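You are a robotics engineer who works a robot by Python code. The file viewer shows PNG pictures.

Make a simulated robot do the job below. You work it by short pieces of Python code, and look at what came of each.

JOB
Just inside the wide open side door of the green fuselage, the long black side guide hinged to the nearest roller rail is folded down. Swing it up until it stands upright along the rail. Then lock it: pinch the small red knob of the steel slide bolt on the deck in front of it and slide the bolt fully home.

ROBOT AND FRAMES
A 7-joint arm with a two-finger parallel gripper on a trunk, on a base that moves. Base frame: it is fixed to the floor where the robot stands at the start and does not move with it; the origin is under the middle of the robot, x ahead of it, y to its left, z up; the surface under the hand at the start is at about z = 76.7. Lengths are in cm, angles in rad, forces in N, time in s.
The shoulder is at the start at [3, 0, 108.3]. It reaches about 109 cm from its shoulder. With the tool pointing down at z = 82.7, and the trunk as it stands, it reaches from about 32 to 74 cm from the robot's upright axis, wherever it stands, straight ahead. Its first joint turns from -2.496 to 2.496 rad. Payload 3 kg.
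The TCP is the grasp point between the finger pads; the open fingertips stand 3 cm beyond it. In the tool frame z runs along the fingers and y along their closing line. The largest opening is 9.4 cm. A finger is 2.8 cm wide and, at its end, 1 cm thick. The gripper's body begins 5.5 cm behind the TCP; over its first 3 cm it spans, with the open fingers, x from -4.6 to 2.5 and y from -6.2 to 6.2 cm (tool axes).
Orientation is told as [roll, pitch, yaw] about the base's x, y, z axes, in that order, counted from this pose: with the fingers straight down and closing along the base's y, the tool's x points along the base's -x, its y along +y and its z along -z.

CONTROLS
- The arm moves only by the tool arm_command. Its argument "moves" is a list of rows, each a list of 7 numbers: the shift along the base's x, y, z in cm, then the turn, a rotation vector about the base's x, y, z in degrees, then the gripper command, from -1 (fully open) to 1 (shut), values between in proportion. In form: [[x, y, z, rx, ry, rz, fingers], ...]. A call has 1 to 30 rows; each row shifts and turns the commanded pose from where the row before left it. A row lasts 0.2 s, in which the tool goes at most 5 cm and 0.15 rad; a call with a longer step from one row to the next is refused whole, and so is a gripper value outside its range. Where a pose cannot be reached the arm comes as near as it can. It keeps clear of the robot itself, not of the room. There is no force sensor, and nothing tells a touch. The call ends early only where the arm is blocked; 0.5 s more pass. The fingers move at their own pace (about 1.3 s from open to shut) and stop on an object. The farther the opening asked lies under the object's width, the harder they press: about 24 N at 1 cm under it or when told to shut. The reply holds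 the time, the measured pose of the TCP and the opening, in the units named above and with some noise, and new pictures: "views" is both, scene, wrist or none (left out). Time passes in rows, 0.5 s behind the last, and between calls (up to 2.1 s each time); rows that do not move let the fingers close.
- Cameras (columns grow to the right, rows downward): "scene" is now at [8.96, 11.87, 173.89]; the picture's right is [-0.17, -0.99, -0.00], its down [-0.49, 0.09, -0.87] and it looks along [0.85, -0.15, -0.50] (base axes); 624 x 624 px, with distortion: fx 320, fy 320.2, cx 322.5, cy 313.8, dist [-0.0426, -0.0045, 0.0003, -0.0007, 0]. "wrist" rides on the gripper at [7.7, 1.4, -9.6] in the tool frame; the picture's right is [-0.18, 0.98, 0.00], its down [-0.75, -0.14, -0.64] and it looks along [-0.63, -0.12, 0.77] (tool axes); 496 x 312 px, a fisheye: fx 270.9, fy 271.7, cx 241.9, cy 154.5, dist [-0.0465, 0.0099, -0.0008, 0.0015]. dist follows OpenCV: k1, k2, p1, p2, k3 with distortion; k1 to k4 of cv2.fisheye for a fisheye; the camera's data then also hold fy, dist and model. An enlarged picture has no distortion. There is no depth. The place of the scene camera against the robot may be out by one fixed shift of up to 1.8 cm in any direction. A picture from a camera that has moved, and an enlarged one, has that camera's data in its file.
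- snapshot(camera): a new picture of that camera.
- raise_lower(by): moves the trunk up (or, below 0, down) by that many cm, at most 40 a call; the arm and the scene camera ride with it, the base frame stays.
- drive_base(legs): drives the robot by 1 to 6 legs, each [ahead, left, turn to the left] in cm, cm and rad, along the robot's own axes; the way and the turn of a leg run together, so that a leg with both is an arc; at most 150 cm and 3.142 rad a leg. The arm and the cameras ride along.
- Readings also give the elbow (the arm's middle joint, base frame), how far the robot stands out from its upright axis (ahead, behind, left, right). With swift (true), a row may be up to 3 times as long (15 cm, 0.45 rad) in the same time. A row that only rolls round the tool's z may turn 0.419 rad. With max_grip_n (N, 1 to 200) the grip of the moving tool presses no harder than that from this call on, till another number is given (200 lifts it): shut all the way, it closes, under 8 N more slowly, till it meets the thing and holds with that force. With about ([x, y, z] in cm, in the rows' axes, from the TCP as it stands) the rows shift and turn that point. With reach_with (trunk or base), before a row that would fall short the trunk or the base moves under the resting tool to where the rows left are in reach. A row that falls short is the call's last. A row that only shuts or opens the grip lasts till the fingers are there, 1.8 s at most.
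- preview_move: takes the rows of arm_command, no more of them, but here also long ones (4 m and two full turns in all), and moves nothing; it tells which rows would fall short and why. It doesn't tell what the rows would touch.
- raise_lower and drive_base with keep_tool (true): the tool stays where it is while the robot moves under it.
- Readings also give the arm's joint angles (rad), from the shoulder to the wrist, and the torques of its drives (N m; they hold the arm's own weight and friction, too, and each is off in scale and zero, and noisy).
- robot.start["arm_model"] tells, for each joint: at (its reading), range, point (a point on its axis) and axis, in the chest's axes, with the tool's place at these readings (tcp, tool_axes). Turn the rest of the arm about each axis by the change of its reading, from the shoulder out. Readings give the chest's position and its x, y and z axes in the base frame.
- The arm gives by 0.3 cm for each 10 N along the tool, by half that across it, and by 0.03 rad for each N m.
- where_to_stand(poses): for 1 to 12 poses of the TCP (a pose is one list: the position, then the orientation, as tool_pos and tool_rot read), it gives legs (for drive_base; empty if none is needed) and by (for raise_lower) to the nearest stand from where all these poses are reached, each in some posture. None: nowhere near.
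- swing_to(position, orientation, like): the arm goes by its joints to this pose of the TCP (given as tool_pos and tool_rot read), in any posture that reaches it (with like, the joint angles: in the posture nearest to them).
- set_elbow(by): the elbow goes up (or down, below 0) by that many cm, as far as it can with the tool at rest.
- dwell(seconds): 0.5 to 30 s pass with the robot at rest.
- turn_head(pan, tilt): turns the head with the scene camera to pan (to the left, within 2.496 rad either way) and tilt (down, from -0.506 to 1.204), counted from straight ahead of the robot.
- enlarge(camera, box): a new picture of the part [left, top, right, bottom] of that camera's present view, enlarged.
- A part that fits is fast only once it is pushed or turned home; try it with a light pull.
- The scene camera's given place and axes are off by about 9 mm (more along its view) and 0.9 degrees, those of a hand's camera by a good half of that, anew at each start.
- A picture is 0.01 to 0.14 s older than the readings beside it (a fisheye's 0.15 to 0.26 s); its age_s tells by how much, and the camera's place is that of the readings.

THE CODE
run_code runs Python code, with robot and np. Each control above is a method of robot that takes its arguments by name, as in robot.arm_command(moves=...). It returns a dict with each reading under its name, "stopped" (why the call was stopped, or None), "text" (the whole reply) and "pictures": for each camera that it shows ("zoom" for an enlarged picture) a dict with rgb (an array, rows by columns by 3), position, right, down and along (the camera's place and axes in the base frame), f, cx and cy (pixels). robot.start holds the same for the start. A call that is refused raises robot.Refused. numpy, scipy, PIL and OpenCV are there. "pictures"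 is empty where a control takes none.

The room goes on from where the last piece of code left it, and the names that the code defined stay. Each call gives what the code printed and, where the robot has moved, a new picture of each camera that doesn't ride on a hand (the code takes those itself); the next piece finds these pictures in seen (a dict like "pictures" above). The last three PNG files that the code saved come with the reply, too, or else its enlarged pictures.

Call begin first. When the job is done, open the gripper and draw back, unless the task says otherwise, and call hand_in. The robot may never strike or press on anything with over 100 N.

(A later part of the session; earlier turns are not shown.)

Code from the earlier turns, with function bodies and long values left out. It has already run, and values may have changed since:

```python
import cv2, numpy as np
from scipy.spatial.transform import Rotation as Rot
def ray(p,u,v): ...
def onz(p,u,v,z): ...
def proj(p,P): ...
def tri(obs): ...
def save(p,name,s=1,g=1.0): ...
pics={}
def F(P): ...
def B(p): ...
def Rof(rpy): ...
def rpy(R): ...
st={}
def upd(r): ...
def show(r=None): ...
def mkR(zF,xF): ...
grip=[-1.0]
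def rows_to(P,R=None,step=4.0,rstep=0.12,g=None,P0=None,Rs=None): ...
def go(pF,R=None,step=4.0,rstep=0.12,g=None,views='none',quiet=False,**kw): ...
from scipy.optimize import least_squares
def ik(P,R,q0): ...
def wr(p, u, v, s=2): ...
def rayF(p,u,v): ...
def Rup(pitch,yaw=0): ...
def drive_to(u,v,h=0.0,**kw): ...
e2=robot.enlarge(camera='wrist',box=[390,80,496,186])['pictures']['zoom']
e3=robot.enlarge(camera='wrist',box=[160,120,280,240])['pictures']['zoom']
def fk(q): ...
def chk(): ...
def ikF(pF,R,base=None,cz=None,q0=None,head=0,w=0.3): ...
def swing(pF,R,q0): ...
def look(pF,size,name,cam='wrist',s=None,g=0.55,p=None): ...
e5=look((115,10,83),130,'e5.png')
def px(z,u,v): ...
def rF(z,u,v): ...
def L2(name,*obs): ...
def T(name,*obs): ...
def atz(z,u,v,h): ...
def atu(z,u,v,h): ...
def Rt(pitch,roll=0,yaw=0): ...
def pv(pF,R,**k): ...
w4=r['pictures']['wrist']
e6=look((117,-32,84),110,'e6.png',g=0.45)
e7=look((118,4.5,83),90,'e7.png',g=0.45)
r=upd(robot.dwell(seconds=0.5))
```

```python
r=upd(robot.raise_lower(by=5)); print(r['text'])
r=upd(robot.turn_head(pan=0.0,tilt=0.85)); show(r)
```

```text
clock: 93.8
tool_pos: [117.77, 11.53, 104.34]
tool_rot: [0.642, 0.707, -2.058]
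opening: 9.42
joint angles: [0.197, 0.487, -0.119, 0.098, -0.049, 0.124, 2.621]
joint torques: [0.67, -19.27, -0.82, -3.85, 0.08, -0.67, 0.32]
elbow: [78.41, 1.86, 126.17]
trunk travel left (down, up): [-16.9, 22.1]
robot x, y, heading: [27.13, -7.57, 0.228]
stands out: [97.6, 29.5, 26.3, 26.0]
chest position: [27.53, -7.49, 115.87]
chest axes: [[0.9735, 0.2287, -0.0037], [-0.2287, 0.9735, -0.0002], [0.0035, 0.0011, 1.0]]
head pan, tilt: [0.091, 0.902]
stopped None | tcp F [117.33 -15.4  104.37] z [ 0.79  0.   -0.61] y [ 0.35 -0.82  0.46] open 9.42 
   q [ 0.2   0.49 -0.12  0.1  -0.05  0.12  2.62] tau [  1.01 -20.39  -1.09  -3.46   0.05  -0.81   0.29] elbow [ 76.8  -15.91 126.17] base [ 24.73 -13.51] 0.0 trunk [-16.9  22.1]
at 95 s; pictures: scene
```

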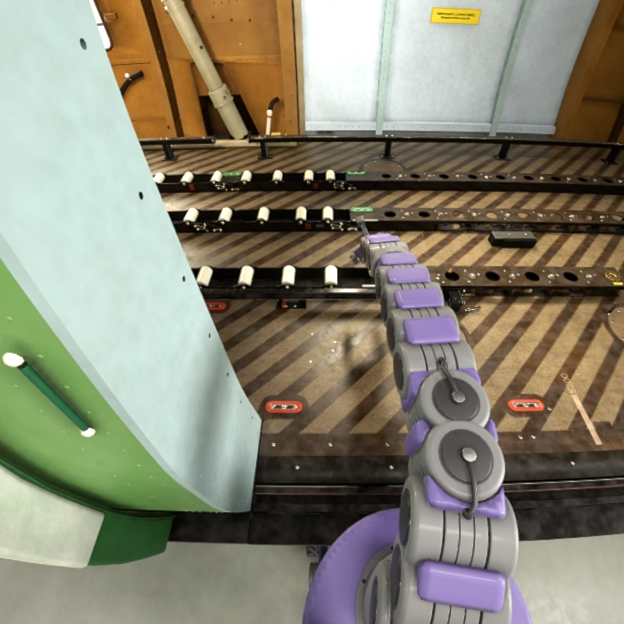

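```python
def atv(p,u,v,h):
    o,d=ray(p,u,v); o=F(o);d=F(d); return o+d*(h-o[1])/d[1]
p=pics['e']
for u,v in [(197,5),(199,80),(203,160),(208,240),(216,310),(228,375),(243,415),(259,440),(303,395),(280,230),(273,60)]:
    print(atv(p,u,v,19))
p=seen['scene']; print(F(p['position']))
for u,v in [(270,546),(330,545),(560,540),(620,538)]: print('sill',F(onz(p,u,v,76)))
print('post',F(onz(p,253,512,76.7)),F(onz(p,261,420,76.7)))
for base in [(24.7,-13.5),(25,-8),(27,-8),(28,-10),(28,-5)]:
  for cz in (114,117):
    for tgt,pitch in [((111,15,82),15),((111,15,82),25),((111,15,82),35),((111,8,82),25)]:
      out=[]
      for q0 in ([0,0.5,0,0.1,0,0,2.9],[0,0.5,0,0.1,0,0,-2.9],[0,0.5,0,0.1,-2,0,-1],[0,0.5,0,0.1,2,0,1]):
        q,e,pts=ikF(tgt,Rup(pitch),base=base,cz=cz,q0=q0,w=0.1); out.append((round(e,2),q))
      e,q=min(out,key=lambda t:t[0]); print(base,cz,tgt,pitch,[o[0].item() for o in out],q)
```

```text
[ 49.8   19.   186.07]
[ 47.99  19.   175.9 ]
[ 45.98  19.   163.67]
[ 43.63  19.   149.12]
[ 41.9   19.   133.18]
[ 41.04  19.   113.49]
[42.76 19.   95.58]
[46.6 19.  78.5]
[70.62 19.   78.18]
[ 65.06  19.   144.75]
[ 66.71  19.   179.72]
[ 32.13   0.54 169.37]
sill [39.33 13.16 76.  ]
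sill [39.63 -1.3  76.  ]
sill [ 39.26 -58.54  76.  ]
sill [ 38.58 -74.89  76.  ]
post [46.48 18.1  76.7 ] [70.71 19.04 76.7 ]
(24.7, -13.5) 114 (111, 15, 82) 15 [2.22, 4.75, 2.22, 2.22] [-0.42  0.65 -0.01  0.08  0.84 -0.18  2.5 ]
(24.7, -13.5) 114 (111, 15, 82) 25 [1.39, 1.39, 1.39, 1.39] [-0.42  0.65 -0.01  0.05  1.32 -0.13  2.03]
(24.7, -13.5) 114 (111, 15, 82) 35 [1.37, 1.37, 1.37, 1.37] [-0.41  0.65 -0.01  0.02  2.08 -0.13  1.27]
(24.7, -13.5) 114 (111, 8, 82) 25 [0.0, 2.1, 0.0, 0.0] [-0.39  0.63  0.03  0.09  0.94 -0.12  2.4 ]
(24.7, -13.5) 117 (111, 15, 82) 15 [3.81, 5.73, 3.81, 3.81] [-0.41  0.65 -0.01  0.1   0.76 -0.18  2.59]
(24.7, -13.5) 117 (111, 15, 82) 25 [2.89, 2.89, 2.89, 2.89] [-0.41  0.65 -0.01  0.07  1.15 -0.13  2.21]
(24.7, -13.5) 117 (111, 15, 82) 35 [2.68, 2.68, 2.68, 2.68] [-0.4   0.65 -0.01  0.04  1.88 -0.11  1.48]
(24.7, -13.5) 117 (111, 8, 82) 25 [0.95, 2.93, 0.95, 0.95] [-0.32  0.65 -0.01  0.08  0.92 -0.13  2.4 ]
(25, -8) 114 (111, 15, 82) 15 [0.53, 3.1, 0.53, 0.53] [-0.36  0.65 -0.01  0.1   0.69 -0.2   2.64]
(25, -8) 114 (111, 15, 82) 25 [0.0, 2.4, 0.0, 0.0] [-0.4   0.63  0.02  0.09  1.03 -0.13  2.32]
(25, -8) 114 (111, 15, 82) 35 [0.0, 0.0, 0.0, 0.0] [-0.28  0.63 -0.05  0.06  1.86 -0.11  1.46]
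(25, -8) 114 (111, 8, 82) 25 [0.0, 0.61, 0.0, 0.0] [-0.32  0.6   0.04  0.15  0.54 -0.14  2.76]
(25, -8) 117 (111, 15, 82) 15 [2.2, 4.08, 2.2, 2.2] [-0.35  0.65 -0.01  0.11  0.62 -0.2   2.71]
(25, -8) 117 (111, 15, 82) 25 [1.11, 3.21, 1.11, 1.11] [-0.35  0.65 -0.01  0.08  0.97 -0.13  2.37]
(25, -8) 117 (111, 15, 82) 35 [0.82, 0.82, 0.82, 0.82] [-0.34  0.65 -0.01  0.05  1.82 -0.1   1.51]
(25, -8) 117 (111, 8, 82) 25 [0.0, 1.44, 0.0, 0.0] [-0.32  0.64  0.04  0.11  0.6  -0.13  2.71]
(27, -8) 114 (111, 15, 82) 15 [0.0, 2.44, 0.0, 0.0] [-0.41  0.63  0.01  0.14  0.62 -0.23  2.75]
(27, -8) 114 (111, 15, 82) 25 [0.0, 1.77, 0.0, 0.0] [-0.44  0.6   0.04  0.14  0.79 -0.15  2.58]
(27, -8) 114 (111, 15, 82) 35 [0.0, 0.0, 0.0, 0.0] [-0.38  0.59  0.01  0.13  1.4  -0.1   1.97]
(27, -8) 114 (111, 8, 82) 25 [0.0, 0.02, 0.0, 0.0] [-0.31  0.57  0.03  0.2   0.46 -0.18  2.85]
(27, -8) 117 (111, 15, 82) 15 [0.97, 3.29, 0.97, 0.97] [-0.36  0.65 -0.01  0.13  0.62 -0.22  2.74]
(27, -8) 117 (111, 15, 82) 25 [0.0, 2.45, 0.0, 0.0] [-0.42  0.64  0.02  0.1   0.87 -0.15  2.5 ]
(27, -8) 117 (111, 15, 82) 35 [0.0, 0.0, 0.0, 0.0] [-0.34  0.63 -0.02  0.09  1.52 -0.1   1.83]
(27, -8) 117 (111, 8, 82) 25 [0.0, 0.71, 0.0, 0.0] [-0.31  0.61  0.03  0.17  0.49 -0.17  2.83]
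(28, -10) 114 (111, 15, 82) 15 [0.0, 2.67, 0.0, 0.0] [-0.45  0.63  0.01  0.14  0.66 -0.23  2.73]
(28, -10) 114 (111, 15, 82) 25 [0.0, 2.04, 0.0, 0.0] [-0.47  0.6   0.03  0.15  0.84 -0.16  2.56]
(28, -10) 114 (111, 15, 82) 35 [0.0, 0.0, 0.0, 0.0] [-0.41  0.58  0.01  0.13  1.4  -0.11  1.99]
(28, -10) 114 (111, 8, 82) 25 [0.0, 0.24, 0.0, 0.0] [-0.35  0.57  0.03  0.21  0.51 -0.19  2.84]
(28, -10) 117 (111, 15, 82) 15 [0.87, 3.46, 0.87, 0.87] [-0.4   0.65 -0.02  0.13  0.67 -0.23  2.71]
(28, -10) 117 (111, 15, 82) 25 [0.0, 2.66, 0.0, 0.0] [-0.45  0.64  0.02  0.11  0.91 -0.16  2.48]
(28, -10) 117 (111, 15, 82) 35 [0.0, 0.0, 0.0, 0.0] [-0.38  0.62 -0.02  0.1   1.5  -0.11  1.88]
(28, -10) 117 (111, 8, 82) 25 [0.0, 0.87, 0.0, 0.0] [-0.35  0.6   0.03  0.18  0.53 -0.18  2.82]
(28, -5) 114 (111, 15, 82) 15 [0.0, 1.39, 0.0, 0.0] [-0.37  0.6   0.01  0.19  0.49 -0.26  2.88]
(28, -5) 114 (111, 15, 82) 25 [0.0, 0.73, 0.0, 0.0] [-0.39  0.57  0.03  0.19  0.59 -0.18  2.78]
(28, -5) 114 (111, 15, 82) 35 [0.0, 0.0, 0.0, 0.0] [-0.42  0.56  0.06  0.17  0.93 -0.1   2.41]
(28, -5) 114 (111, 8, 82) 25 [0.0, 0.0, 0.0, 0.0] [-0.25  0.56  0.01  0.23  0.35 -0.2   2.95]
(28, -5) 117 (111, 15, 82) 15 [0.0, 2.2, 0.0, 0.0] [-0.36  0.64  0.01  0.15  0.51 -0.25  2.84]
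(28, -5) 117 (111, 15, 82) 25 [0.0, 1.36, 0.0, 0.0] [-0.39  0.61  0.03  0.16  0.62 -0.17  2.75]
(28, -5) 117 (111, 15, 82) 35 [0.0, 0.92, 0.0, 0.0] [-0.4   0.6   0.05  0.14  1.   -0.09  2.36]
(28, -5) 117 (111, 8, 82) 25 [0.0, 0.0, 0.0, 0.0] [-0.25  0.59  0.01  0.2   0.36 -0.2   2.94]
at 95 s; pictures: none, as the robot has not moved
```

```python
T('lug farL',(e3,316,224),(e7,322,391))
T('lug farR',(e3,385,217),(e7,432,427))
T('lug nearL',(e3,327,336),(e7,250,520))
T('lug nearR',(e3,397,326),(e7,362,557))
T('lug far low R',(e3,396,222),(e7,476,450))
T('grey foot',(e3,425,262),(e7,596,549))
T('rail bump start',(e3,571,160),(e7,753,497))
T('hinge blk',(e2,362,290),(e6,447,313))
T('hinge blk low',(e2,330,297),(e6,398,315))
T('white strip',(e2,361,275),(e6,469,289))
```

```text
lug farL [119.59   5.1   84.65] [0.09, 0.09]
lug farR [119.56   3.69  84.69] [0.12, 0.12]
lug nearL [117.39   5.13  84.48] [0.12, 0.12]
lug nearR [117.37   3.7   84.54] [0.09, 0.09]
lug far low R [119.62   3.63  83.83] [0.13, 0.13]
grey foot [119.39   3.69  80.11] [0.15, 0.15]
rail bump start [120.34  -0.07  83.98] [0.13, 0.13]
hinge blk [118.97 -32.51  83.45] [0.11, 0.11]
hinge blk low [119.03 -32.56  82.2 ] [0.01, 0.01]
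white strip [119.91 -34.37  81.6 ] [0.07, 0.07]
at 95 s; pictures: none, as the robot has not moved
```

```python
def full():
    r=upd(robot.dwell(seconds=0.5)); print('chest z',st['chest position'][2]); return r
r=go((102,-14,102),Rt(25,-5)); full()
r=drive_to(27,-7); print(st['chest position'])
w=robot.snapshot(camera='wrist')['pictures']['wrist']
R=Rof(st['tool_rot']); P=st['tool_pos']
ft=[P+R@np.array([x,y,3.0]) for x in (1.4,-1.4) for y in (4.71,-4.71)]
print(proj(w,ft)*2)
p=robot.snapshot(camera='scene')['pictures']['scene']
for u,v in [(300,555),(560,552)]: print('sill',F(onz(p,u,v,76)))
```

```text
stopped None | tcp F [102.07 -13.89 101.95] z [ 0.9   0.   -0.43] y [ 0.04 -1.    0.08] open 9.42 
   q [-0.01  0.35  0.03  0.43 -0.03 -0.25  3.03] tau [  0.88 -18.6   -1.75  -0.21   0.15  -1.15   0.11] elbow [ 69.95 -14.29 132.45] base [ 24.71 -13.53] 0.0 trunk [-16.9  22.1]
chest z 116.4
stopped None | tcp F [104.44  -4.35 102.06] z [ 0.91 -0.01 -0.42] y [ 0.04 -0.99  0.1 ] open 9.42 
   q [-0.04  0.35  0.03  0.43  0.01 -0.26  3.01] tau [  4.86 -16.37   1.49  -2.04   1.18  -1.17  -0.07] elbow [ 72.24  -5.77 132.04] base [26.65 -6.08] 0.007 trunk [-17.2  21.8]
[ 27.8    1.43 116.41]
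[[651.88 152.15]
 [309.33 210.45]
 [654.15 240.25]
 [341.46 288.3 ]]
sill [39.77 13.99 76.  ]
sill [ 38.94 -50.05  76.  ]
at 99 s; pictures: scene
```

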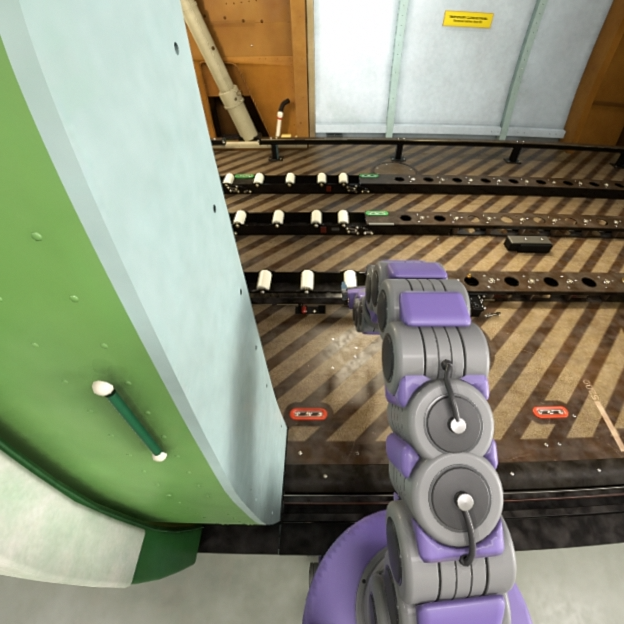

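```python
full()
f1=robot.enlarge(camera='wrist',box=[110,95,200,185])['pictures']['zoom']; f1['s']=1.6; save(f1,'f1.png',1.6,0.8)
f2=robot.enlarge(camera='wrist',box=[300,70,390,160])['pictures']['zoom']; f2['s']=1.6; save(f2,'f2.png',1.6,0.8)
fP=st['tool_pos'].copy(); fR=Rof(st['tool_rot'])
print(fR.T@(f1['position']-fP)); show()
```

```text
chest z 116.38
[ 7.52  1.51 -9.66]
stopped None | tcp F [104.47  -8.75 102.02] z [ 0.91  0.   -0.42] y [ 0.03 -1.    0.06] open 9.42 
   q [-0.03  0.35  0.03  0.43 -0.   -0.25  3.02] tau [ -4.13 -16.25  -4.3   -2.36  -1.07  -0.84   0.44] elbow [ 72.47  -6.98 132.3 ] base [27.11 -6.58] 0.002 trunk [-17.2  21.8]
at 99 s; pictures: scene, f1.png, f2.png
```

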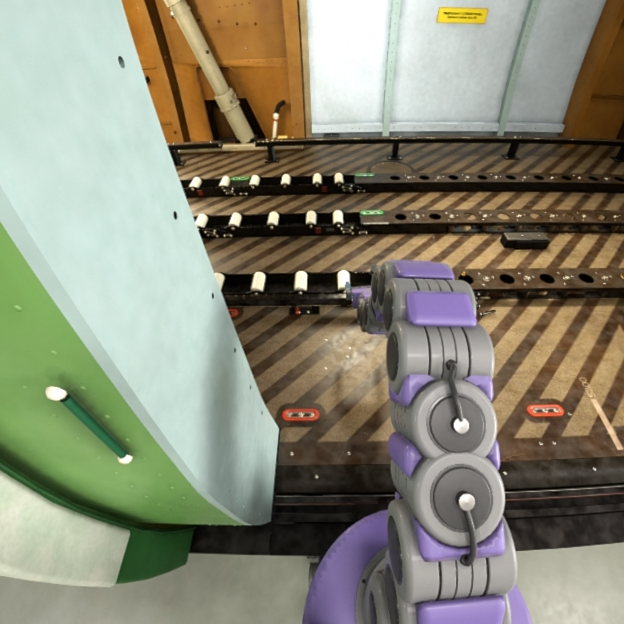

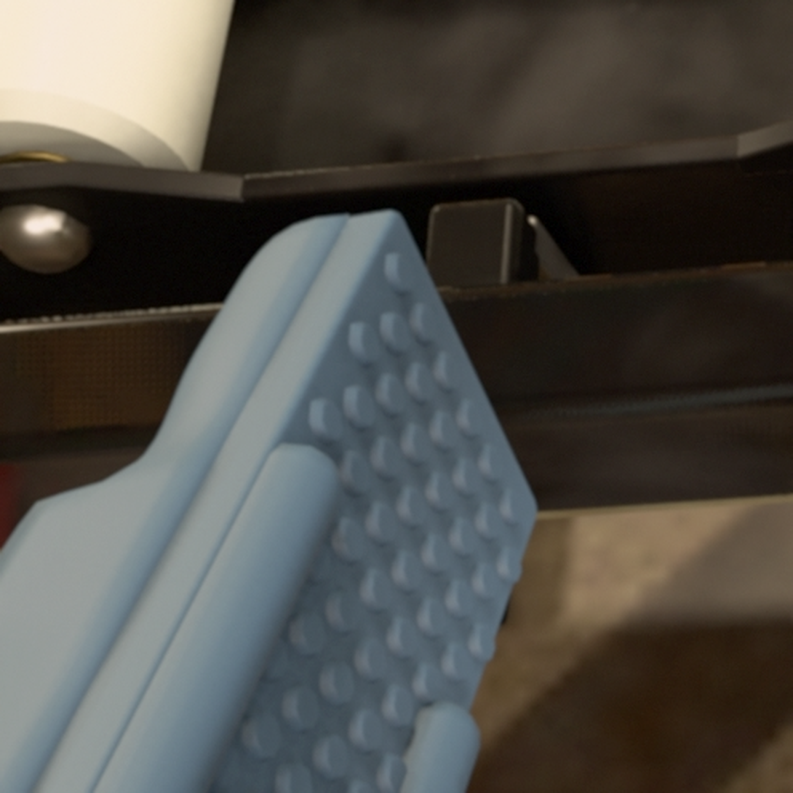

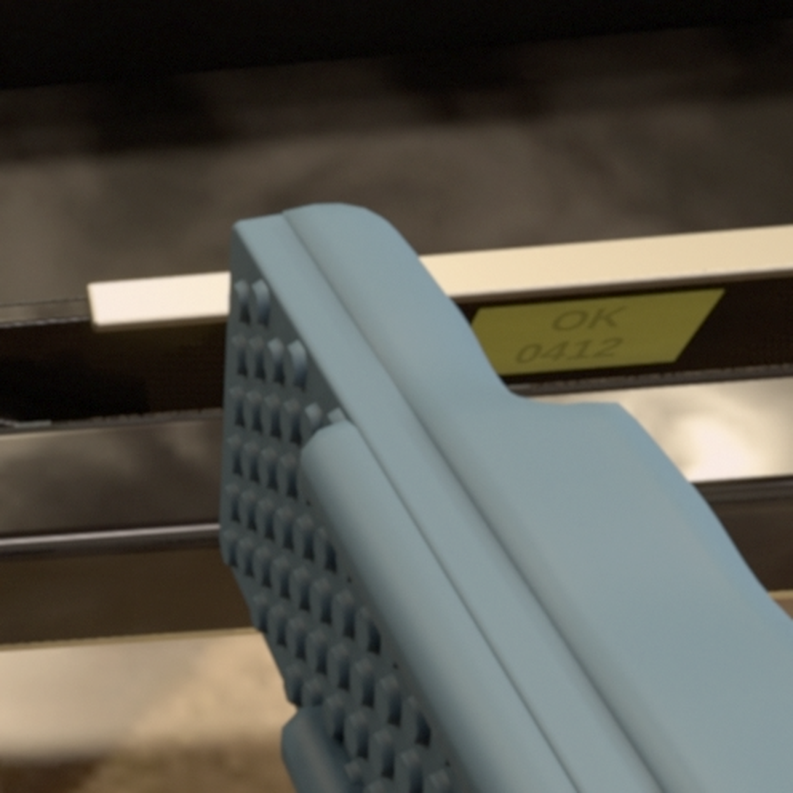

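```python
r=upd(robot.dwell(seconds=3)); show(r)
obs=[(f1,398,209,(1.4,-4.78,3)),(f1,538,508,(-1.4,-4.78,3)),(f2,233,222,(1.4,4.78,3)),(f2,220,548,(-1.4,4.78,3))]
c0=np.array([7.7,1.4,-9.6])
ds=[fR.T@ray(z,*px(z,u,v))[1] for z,u,v,_ in obs]
def res(x):
    out=[]
    for d,(z,u,v,P) in zip(ds,obs):
        P=np.array(P)*np.array([x[3]/1.4,1,1]); w_=P-(c0+x[:3]); out+=list(w_-d*(w_@d))
    return np.r_[out,0.1*(x[3]-1.4)]
s=least_squares(res,[0,0,0,1.4]); print(s.x,np.abs(s.fun).max())
for d,o in zip(ds,obs): print(c0+d*(o[3][1]-c0[1])/d[1])
```

```text
stopped None | tcp F [104.39  -6.01 102.07] z [ 0.91 -0.   -0.42] y [ 0.04 -1.    0.08] open 9.42 
   q [-0.02  0.35  0.03  0.43 -0.02 -0.25  3.03] tau [  0.87 -17.49  -1.36  -2.14   0.19  -0.99   0.2 ] elbow [ 72.31  -6.83 132.21] base [26.65 -6.65] 0.004 trunk [-17.2  21.8]
[0.05 0.05 0.45 1.38] 0.0478854202383836
[ 1.39 -4.78  2.5 ]
[-1.3  -4.78  2.46]
[1.23 4.78 2.68]
[-1.64  4.78  2.72]
at 102 s; pictures: scene
```

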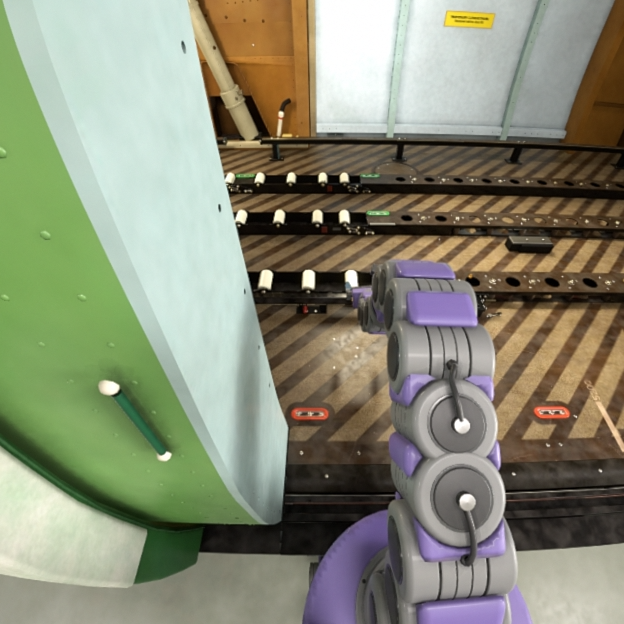

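```python
def tcp_for(K,R,v): # K=(u,z) of the tips' upper edge
    off=F(R@np.array([1.4,0,2.55])); return np.array([K[0],v,K[1]])-off
def Know():
    return F(st['tool_pos']+Rof(st['tool_rot'])@np.array([1.4,0,2.55]))
RG=Rt(22,-6); VG=-3.5
for K in [(108,88),(110,82),(115,82),(116,86.5),(119,88)]:
    q,e,pts=ikF(tcp_for(K,RG,VG),RG); print(K,q,round(e,2),pts[13],pts[11],pts[9])
r=go(tcp_for((108,90),RG,VG),RG,g=0.97,step=3); full()
if pv(tcp_for((110,82.3),RG,VG),RG):
    r=go(tcp_for((110,82.3),RG,VG),RG,step=2); full()
print(Know())
w5=robot.snapshot(camera='wrist')['pictures']['wrist']; save(w5,'w.png',2,0.6)
e8=look((114,4,84),150,'e8.png',p=w5)
```

```text
(108, 88) [-0.16  0.48  0.11  0.36 -0.03 -0.31  3.  ] 0.41 [92.57 -3.43 92.78] [81.82 -3.3  99.38] [ 76.67  -3.36 111.11]
(110, 82) [ 0.03  0.55 -0.05  0.29  0.09 -0.29  3.  ] 0.0 [94.59 -3.65 86.72] [83.72 -3.71 93.17] [ 77.8   -4.   104.56]
(115, 82) [-0.02  0.6  -0.01  0.19  0.06 -0.2   3.  ] 0.0 [99.59 -3.65 86.72] [88.4  -3.69 92.73] [ 80.29  -3.91 102.76]
(116, 86.5) [-0.02  0.56 -0.01  0.22  0.06 -0.2   3.  ] 0.0 [100.59  -3.65  91.22] [89.37 -3.69 97.19] [ 81.08  -3.9  107.08]
(119, 88) [-0.04  0.58  0.01  0.16  0.06 -0.14  3.  ] 0.0 [103.59  -3.65  92.72] [92.18 -3.68 98.38] [ 82.63  -3.84 107.1 ]
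stopped None | tcp F [105.17  -3.84  89.66] z [ 0.93  0.   -0.37] y [ 0.04 -0.99  0.1 ] open 0.02 
   q [-0.24  0.48  0.18  0.36 -0.12 -0.31  3.02] tau [  0.32 -16.7   -1.33  -1.46   0.31  -0.99   0.13] elbow [ 74.43  -4.49 119.7 ] base [26.99 -6.17] 0.0 trunk [-17.2  21.8]
chest z 117.61
every row is in reach
stopped None | tcp F [105.18  -3.78  89.42] z [ 0.93  0.   -0.37] y [ 0.04 -0.99  0.1 ] open 0.02 
   q [-0.24  0.48  0.18  0.36 -0.11 -0.31  3.02] tau [  1.   -17.25  -1.73  -1.43   0.08  -1.07   0.18] elbow [ 74.53  -4.14 119.47] base [26.75 -5.96] 0.002 trunk [-17.6  21.4]
chest z 117.58
[108.06  -3.63  89.76]
at 107 s; pictures: scene, w.png, e8.png
```

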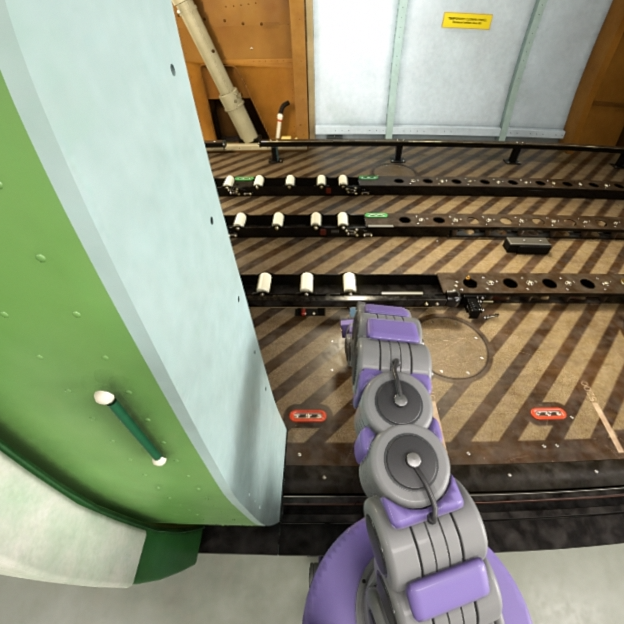

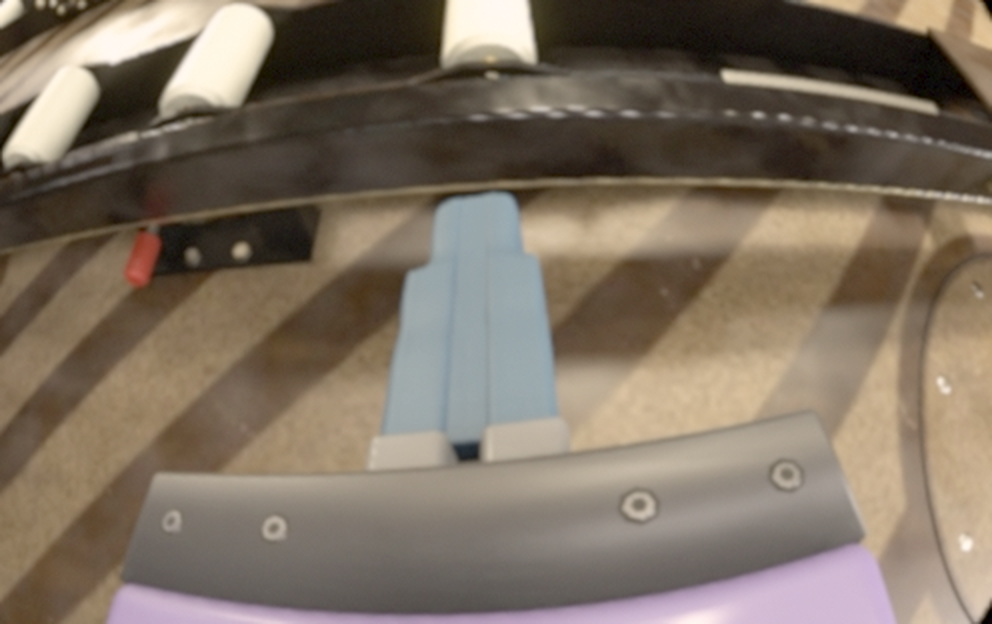

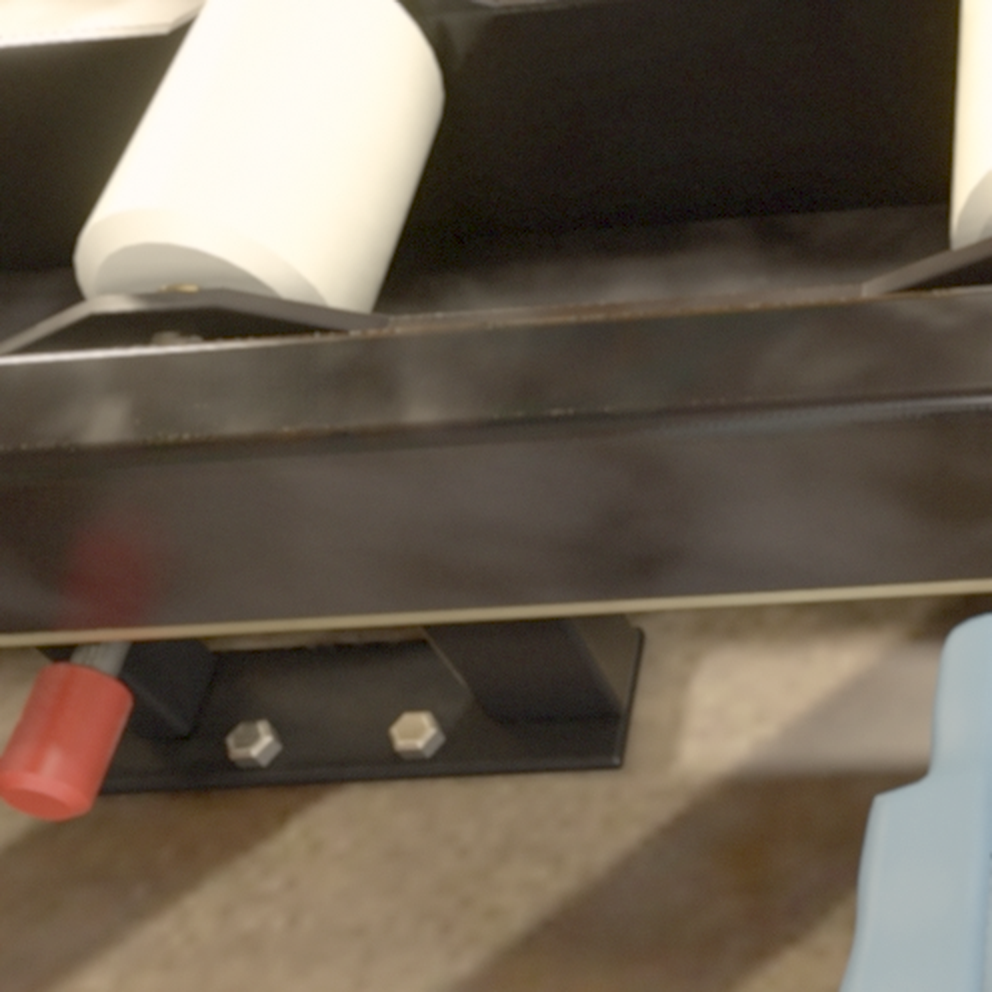

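```python
print([l for l in r['text'].split('\n') if 'reach' in l or 'allow' in l])
_go=go
def go(*a,**k):
    r=_go(*a,**k)
    for l in r['text'].split('\n'):
        if 'reach' in l: print('   !!',l)
    return r
RG=Rt(25,-12,-3); VG=-3.0
r=go(tcp_for((108,90),RG,VG),RG,step=2)
if pv(tcp_for((110,82.3),RG,VG),RG):
    r=go(tcp_for((110,82.3),RG,VG),RG,step=1.5); full()
print(Know())
w5=robot.snapshot(camera='wrist')['pictures']['wrist']; save(w5,'w.png',2,0.6)
e9=look((114,6,82),150,'e9.png',p=w5)
```

```text
['out of reach, approached as far as the arm can: row 1 (row 1: joint 7 at its end (1 is at the shoulder); short by 1.6 cm and 0.0 rad)', "joints allow a turn about the tool's z of: [0.0, -5.934]"]
stopped None | tcp F [105.05  -2.85  89.72] z [ 0.9  -0.05 -0.42] y [ 0.03 -0.98  0.19] open 0.02 
   q [-0.3   0.47  0.2   0.36 -0.   -0.28  2.85] tau [  0.07 -16.07  -2.16  -0.38   0.03  -1.21   0.29] elbow [ 74.71  -2.06 120.27] base [26.75 -5.96] 0.002 trunk [-17.6  21.4]
every row is in reach
stopped None | tcp F [107.12  -3.4   82.15] z [ 0.9  -0.04 -0.43] y [ 0.04 -0.98  0.18] open 0.02 
   q [-0.29  0.56  0.16  0.27  0.01 -0.25  2.97] tau [  0.67 -16.3   -0.28  -1.89   0.12  -1.07   0.33] elbow [ 75.21  -1.42 112.38] base [26.75 -5.96] 0.002 trunk [-17.6  21.4]
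chest z 117.66
[110.04  -3.23  82.31]
at 110 s; pictures: scene, w.png, e9.png
```

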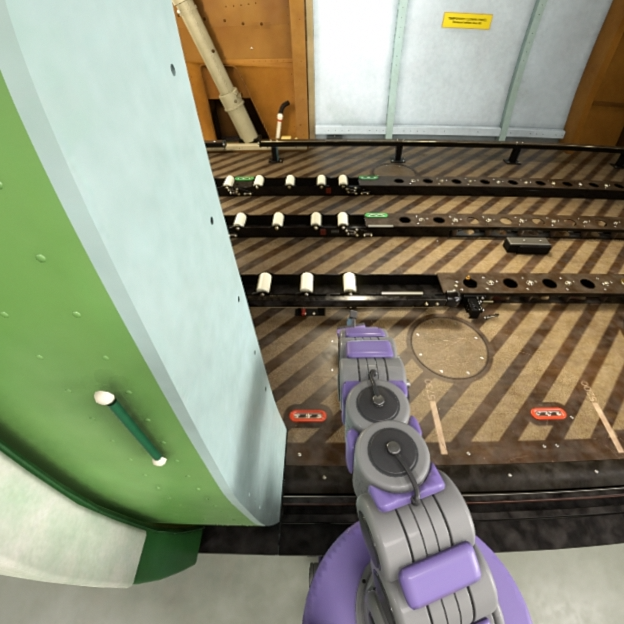

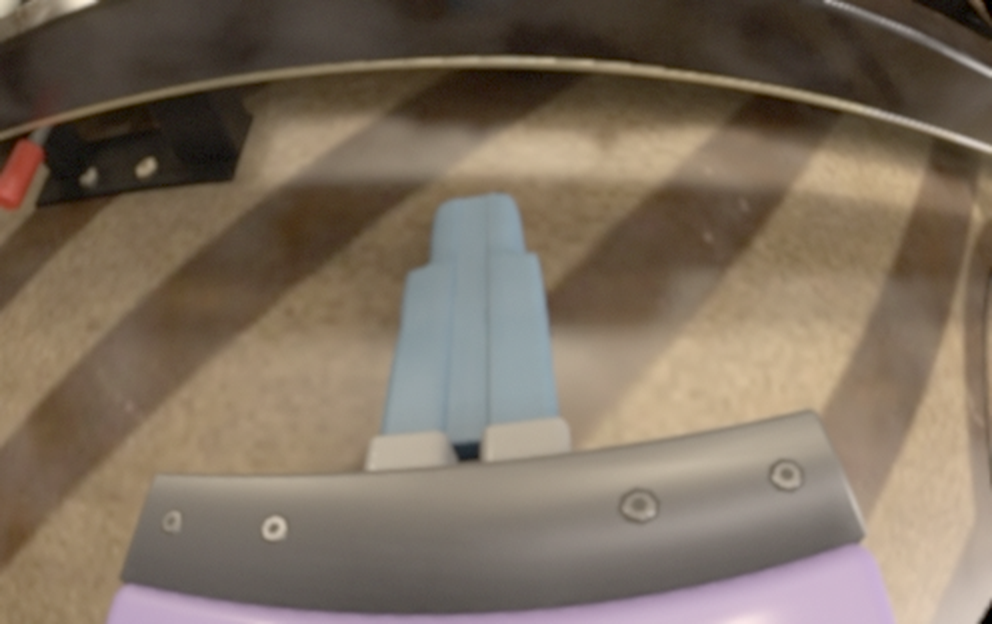

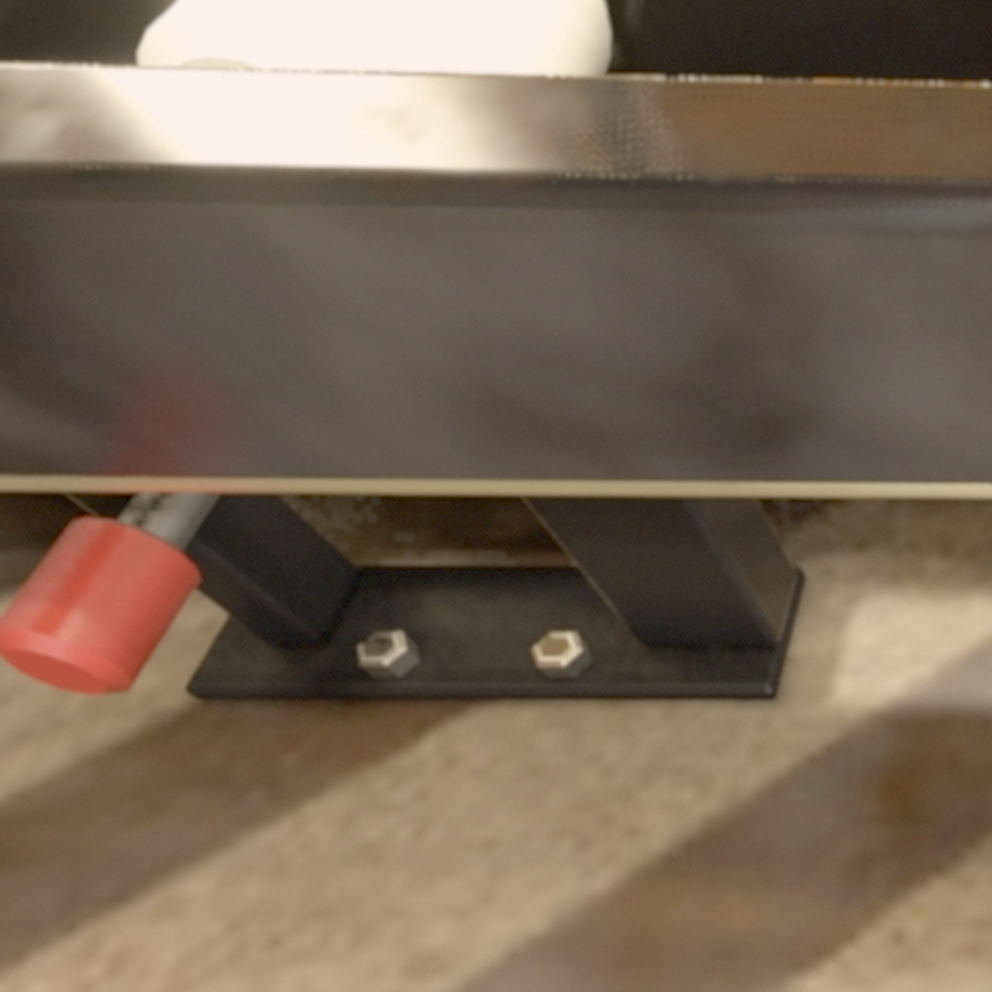

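```python
L2('bottom edge',(e9,900,498),(e8,800,601),(e5,900,540))
L2('top back',(e9,900,82),(e8,800,298),(e5,900,190),(e3,320,405))
L2('top front',(e9,900,184),(e8,800,404),(e5,900,285),(e3,320,537))
print(atu(e9,900,498,113.5),atu(e8,800,601,113.5),atu(e5,900,540,113.5))
T('hex2',(e9,557,648),(e8,414,728),(e5,695,722))
T('plate FR',(e9,776,697),(e8,622,768),(e5,925,748))
T('knob end',(e9,52,672),(e8,45,803),(e5,325,793))
H=np.array([119.0,83.8])
def Karc(th,r=4.2,d=0.3):
    t=np.radians(th); return H+r*np.array([-np.cos(t),np.sin(t)])+d*np.array([-np.sin(t),-np.cos(t)])
def path_rows(Ks,R,v,step=0.6):
    rows=[];P0=st['tool_pos'];Rs=Rof(st['tool_rot'])
    for K in Ks:
        P=B(tcp_for(K,R,v)); rows+=rows_to(P,R,step=step,P0=P0,Rs=Rs); P0=P;Rs=R
    return rows
rows=path_rows([(114.9,82.2)]+[Karc(t) for t in range(0,91,15)],RG,VG,step=1.5)
print(len(rows),robot.preview_move(moves=rows)['text'])
```

```text
bottom edge [113.46  83.72] [0.08, 0.01, 0.09]
top back [115.69  87.66] [0.1, 0.02, 0.08, 0.02]
top front [113.52  87.65] [0.09, 0.01, 0.08, 0.01]
[113.5    1.36  83.79] [113.5    0.79  83.7 ] [113.5    4.52  83.57]
hex2 [114.87   9.77  79.23] [0.08, 0.08, 0.07]
plate FR [114.25   5.79  78.32] [0.14, 0.09, 0.07]
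knob end [111.24  13.56  82.74] [0.1, 0.04, 0.07]
11 every row is in reach
at 110 s; pictures: scene
```

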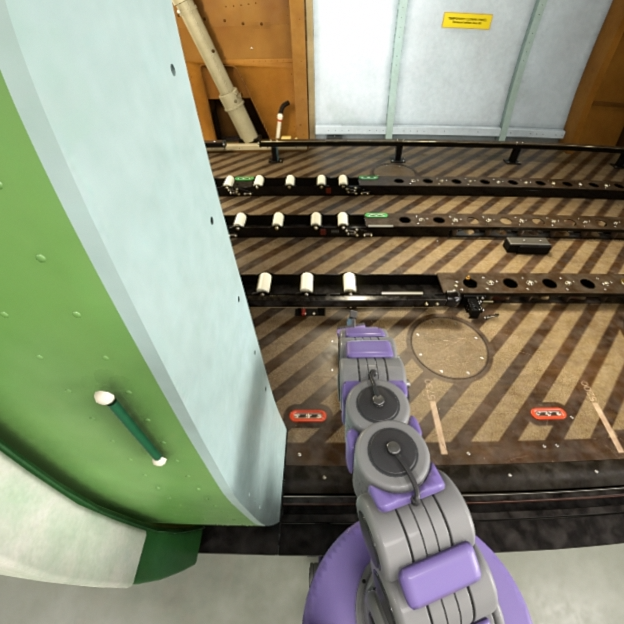

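```python
H=np.array([119.0,84.0])
def runpath(Ks,R,v,step=0.5):
    r=upd(robot.arm_command(moves=path_rows(Ks,R,v,step),views='none')); show(r)
    for l in r['text'].split('\n'):
        if 'reach' in l: print('   !!',l)
    r2=full(); print('K',Know(),'aim',Ks[-1],'tau',st['joint torques']); return r
r=runpath([(114.8,82.4)],RG,VG,0.8)
r=runpath([Karc(t) for t in (-10,0,10,20)],RG,VG,0.4)
w=robot.snapshot(camera='wrist')['pictures']['wrist']; save(w,'w.png',2,0.6)
g1=look((114,6,84),150,'g1.png',p=w)
```

```text
stopped None | tcp F [111.89  -3.07  82.23] z [ 0.91 -0.05 -0.42] y [ 0.03 -0.98  0.19] open 0.02 
   q [-0.15  0.58  0.05  0.21  0.17 -0.19  2.85] tau [  0.56 -17.97  -1.16  -2.47  -0.07  -0.93   0.28] elbow [ 76.9   -1.97 110.51] base [26.75 -5.96] 0.002 trunk [-17.6  21.4]
chest z 116.34
K [114.76  -3.11  82.31] aim (114.8, 82.4) tau [  0.5  -18.72   0.04  -2.44  -0.07  -0.88   0.26]
stopped None | tcp F [111.91  -2.89  84.55] z [ 0.9  -0.05 -0.43] y [ 0.03 -0.98  0.19] open 0.02 
   q [-0.07  0.54 -0.01  0.24  0.23 -0.19  2.8 ] tau [  3.49 -54.16   2.37 -29.13  -0.08 -15.54   0.13] elbow [ 77.16  -2.94 113.49] base [26.75 -5.97] 0.002 trunk [-17.2  21.8]
chest z 115.9
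K [114.81  -2.77  84.69] aim [114.95  85.15] tau [  3.41 -49.48   2.53 -27.73   0.06 -14.06   0.14]
at 114 s; pictures: scene, w.png, g1.png
```

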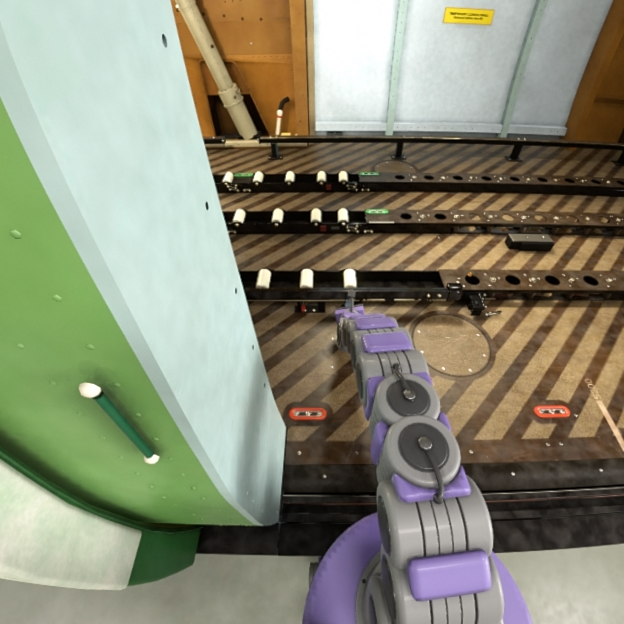

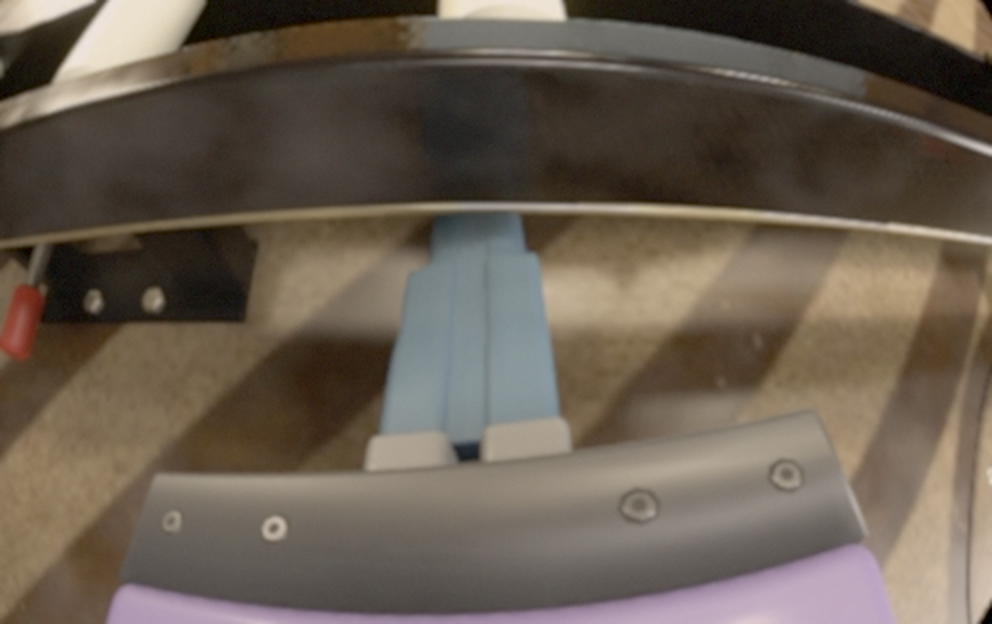

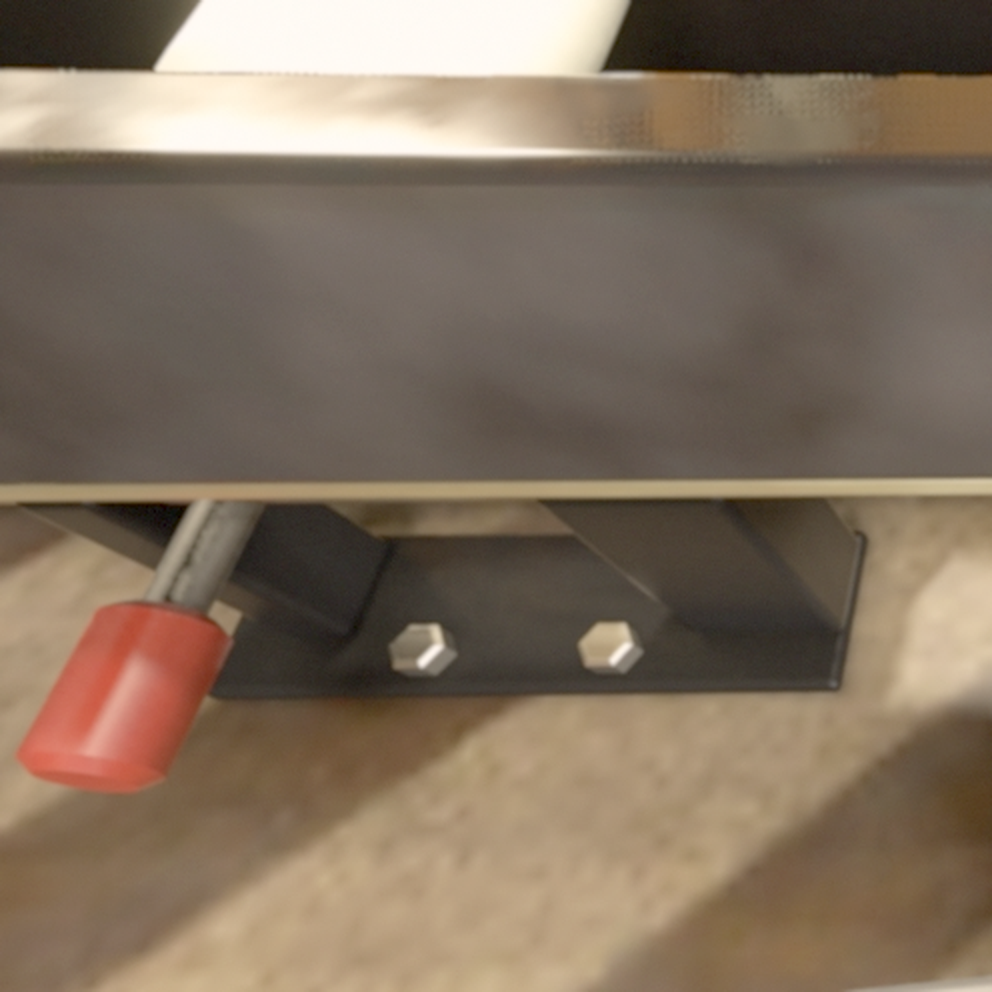

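```python
tau0=np.array([0.5,-18.3,-0.5,-2.45,-0.07,-0.9,0.27])
def force(tau=None,t0=None,off=(1.4,0,2.55)):
    tau=st['joint torques'] if tau is None else tau; t0=tau0 if t0 is None else t0
    q=st['joint angles']; Rc=st['chest axes'].T
    def pt(q): p,Rm,_=fk(q); return F(Rc@(p+Rm@np.array(off)))/100
    J=np.array([(pt(q+1e-4*np.eye(7)[i])-pt(q))/1e-4 for i in range(7)])
    Wt=1/np.array([1,1.5,1,1.2,.2,.4,.1])
    Fo,*_=np.linalg.lstsq(J*Wt[:,None],(tau-t0)*Wt,rcond=None); return Fo
print('force by tool (u,v,z)',force())
E0=dict(tb=np.array([115.69,87.66]),tf=np.array([113.52,87.65]),bf=np.array([113.46,83.72]))
def rotp(P,Hh,th):
    t=np.radians(th); x,z=P-Hh; return Hh+np.array([x*np.cos(t)+z*np.sin(t),-x*np.sin(t)+z*np.cos(t)])
def dist2(z,u,v,P):
    o,d=rF(z,u,v); o=o[[0,2]];d=d[[0,2]]; d/=np.linalg.norm(d); w_=P-o; return d[0]*w_[1]-d[1]*w_[0]
def ang(z,**pts):
    for k,(u,v) in pts.items():
        s=least_squares(lambda t:dist2(z,u,v,rotp(E0[k],H,t[0])),[20.]); print(k,s.x,s.fun)
ang(g1,tb=(900,76),tf=(900,160),bf=(900,496))
```

```text
force by tool (u,v,z) [-2.23 -2.86 16.18]
tb [19.68] [-0.]
tf [18.48] [-0.]
bf [19.04] [0.]
at 114 s; pictures: none, as the robot has not moved
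```

```python
def runrel(Ks,K0,step=0.4):
    # rows relative to the commanded K0
    rows=[];P=np.array(K0,float)
    for K in Ks:
        d=np.array(K)-P; n=max(1,int(np.ceil(np.linalg.norm(d)/step))); D=B([d[0],0,d[1]])/n
        rows+=[[*map(float,D),0,0,0,grip[0]]]*n; P=np.array(K,float)
    r=upd(robot.arm_command(moves=rows,views='none')); show(r)
    for l in r['text'].split('\n'):
        if 'reach' in l: print('   !!',l)
    full(); print('K',Know(),'aim',Ks[-1],'F',force()); return r
r=runrel([Karc(t) for t in (28,36,45)],Karc(20))
w=robot.snapshot(camera='wrist')['pictures']['wrist']; save(w,'w.png',2,0.6)
g2=look((116,6,85),150,'g2.png',p=w)
```

```text
stopped None | tcp F [112.68  -2.79  86.31] z [ 0.9  -0.05 -0.43] y [ 0.04 -0.98  0.18] open 0.02 
   q [-0.07  0.54 -0.    0.23  0.24 -0.18  2.79] tau [  1.29 -41.75   0.64 -34.63  -0.34  -9.64   0.13] elbow [ 77.13  -2.49 114.5 ] base [26.73 -5.97] 0.002 trunk [-16.6  22.4]
chest z 115.8
K [115.78  -2.66  86.5 ] aim [115.82  86.76] F [21.17  0.13  2.1 ]
at 116 s; pictures: scene, w.png, g2.png
```

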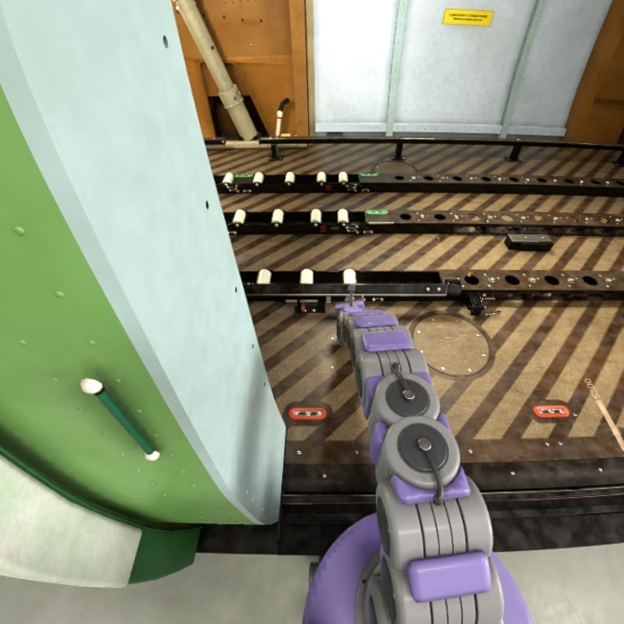

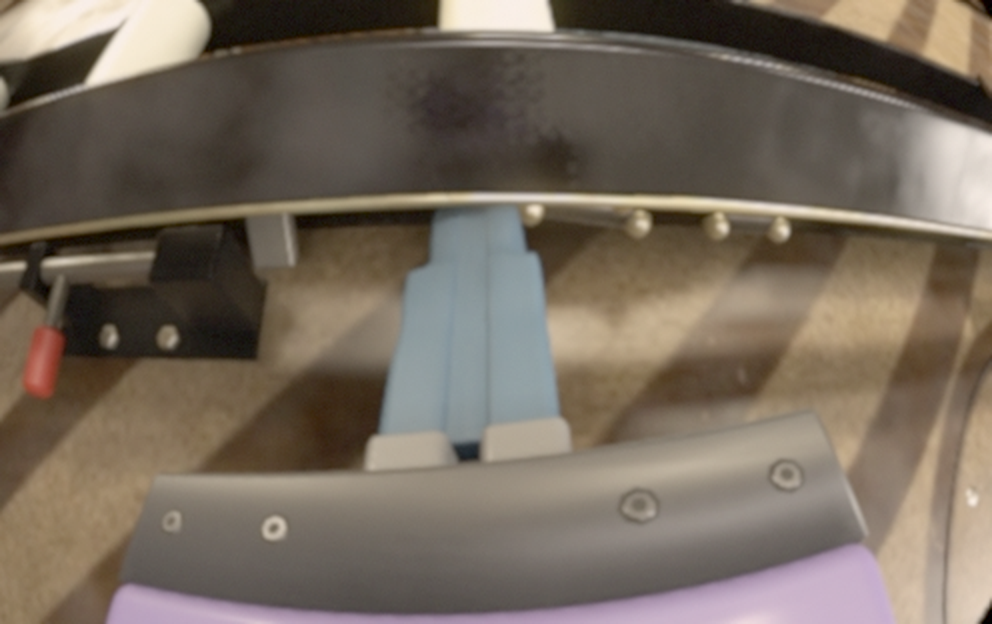

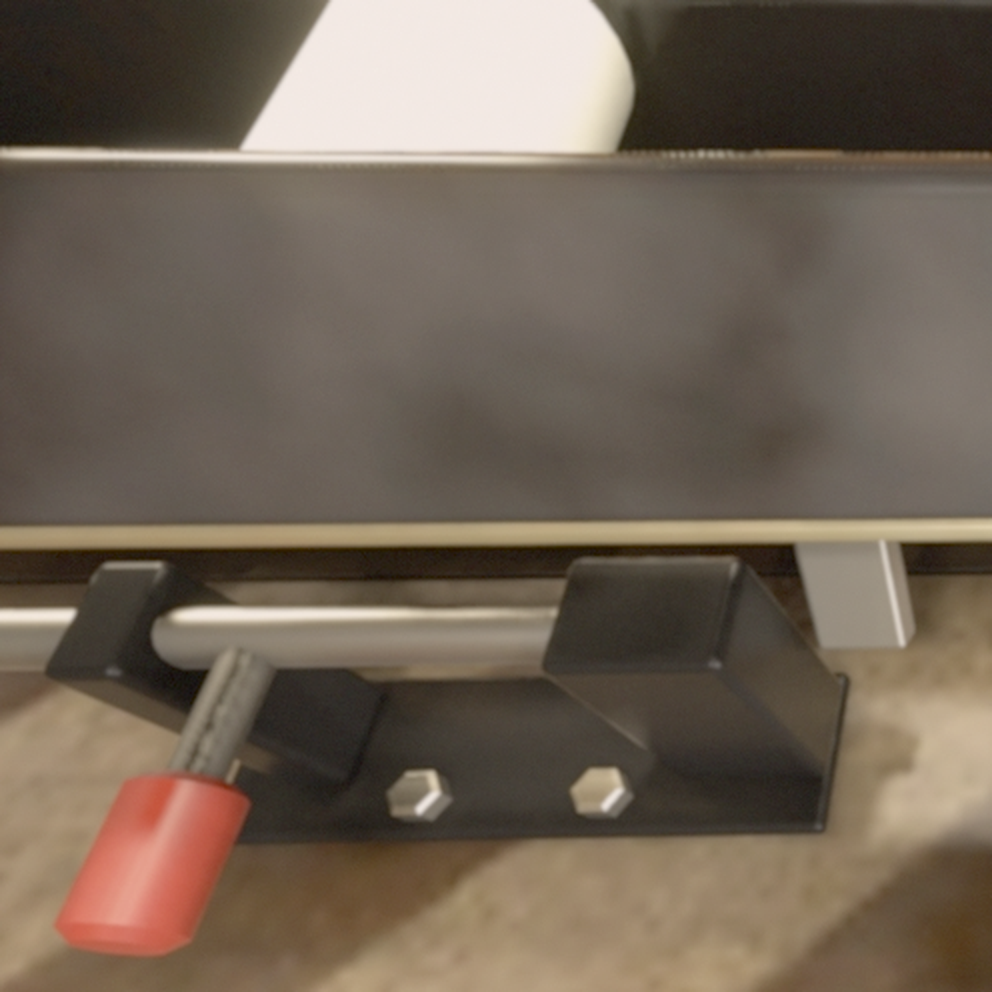

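```python
OB=[(g1,dict(tb=(900,76),tf=(900,160),bf=(900,496))),(g2,dict(tf=(900,160),bf=(900,541)))]
def fitH():
    def f(x):
        out=[]
        for i,(z,pts) in enumerate(OB):
            for k,(u,v) in pts.items(): out.append(dist2(z,u,v,rotp(E0[k],x[:2],x[2+i]))/0.04)
        return np.r_[out,(x[:2]-np.array([119,84.0]))/0.6]
    s=least_squares(f,[119,84]+[20+20*i for i in range(len(OB))]); print(s.x,s.fun); return s.x
ang(g2,tf=(900,160),bf=(900,541)); x=fitH()
```

```text
tf [40.78] [-0.]
bf [40.48] [0.]
[119.5   83.89  17.3   37.21] [-0.57  0.4  -0.02 -0.03  0.03  0.83 -0.19]
at 116 s; pictures: none, as the robot has not moved
```

```python
Kc=Karc(45)
H=np.array([119.4,83.9])
def Ka(th,r=4.75): return Karc(th,r,0.2)
r=runrel([Ka(t) for t in (48,56,64)],Kc); Kc=Ka(64)
w=robot.snapshot(camera='wrist')['pictures']['wrist']; save(w,'w.png',2,0.6)
g3=look((117,6,86),150,'g3.png',p=w)
```

```text
stopped None | tcp F [114.21  -2.9   87.93] z [ 0.9  -0.05 -0.43] y [ 0.03 -0.98  0.19] open 0.02 
   q [-0.08  0.53  0.01  0.22  0.26 -0.16  2.76] tau [  1.88 -42.18  -0.84 -21.89  -0.26 -10.55   0.2 ] elbow [ 77.82  -2.72 115.48] base [26.76 -5.96] 0.002 trunk [-16.6  22.4]
chest z 115.94
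K [117.1   -2.78  88.12] aim [117.14  88.08] F [-1.45 -0.7  10.8 ]
at 118 s; pictures: scene, w.png, g3.png
```

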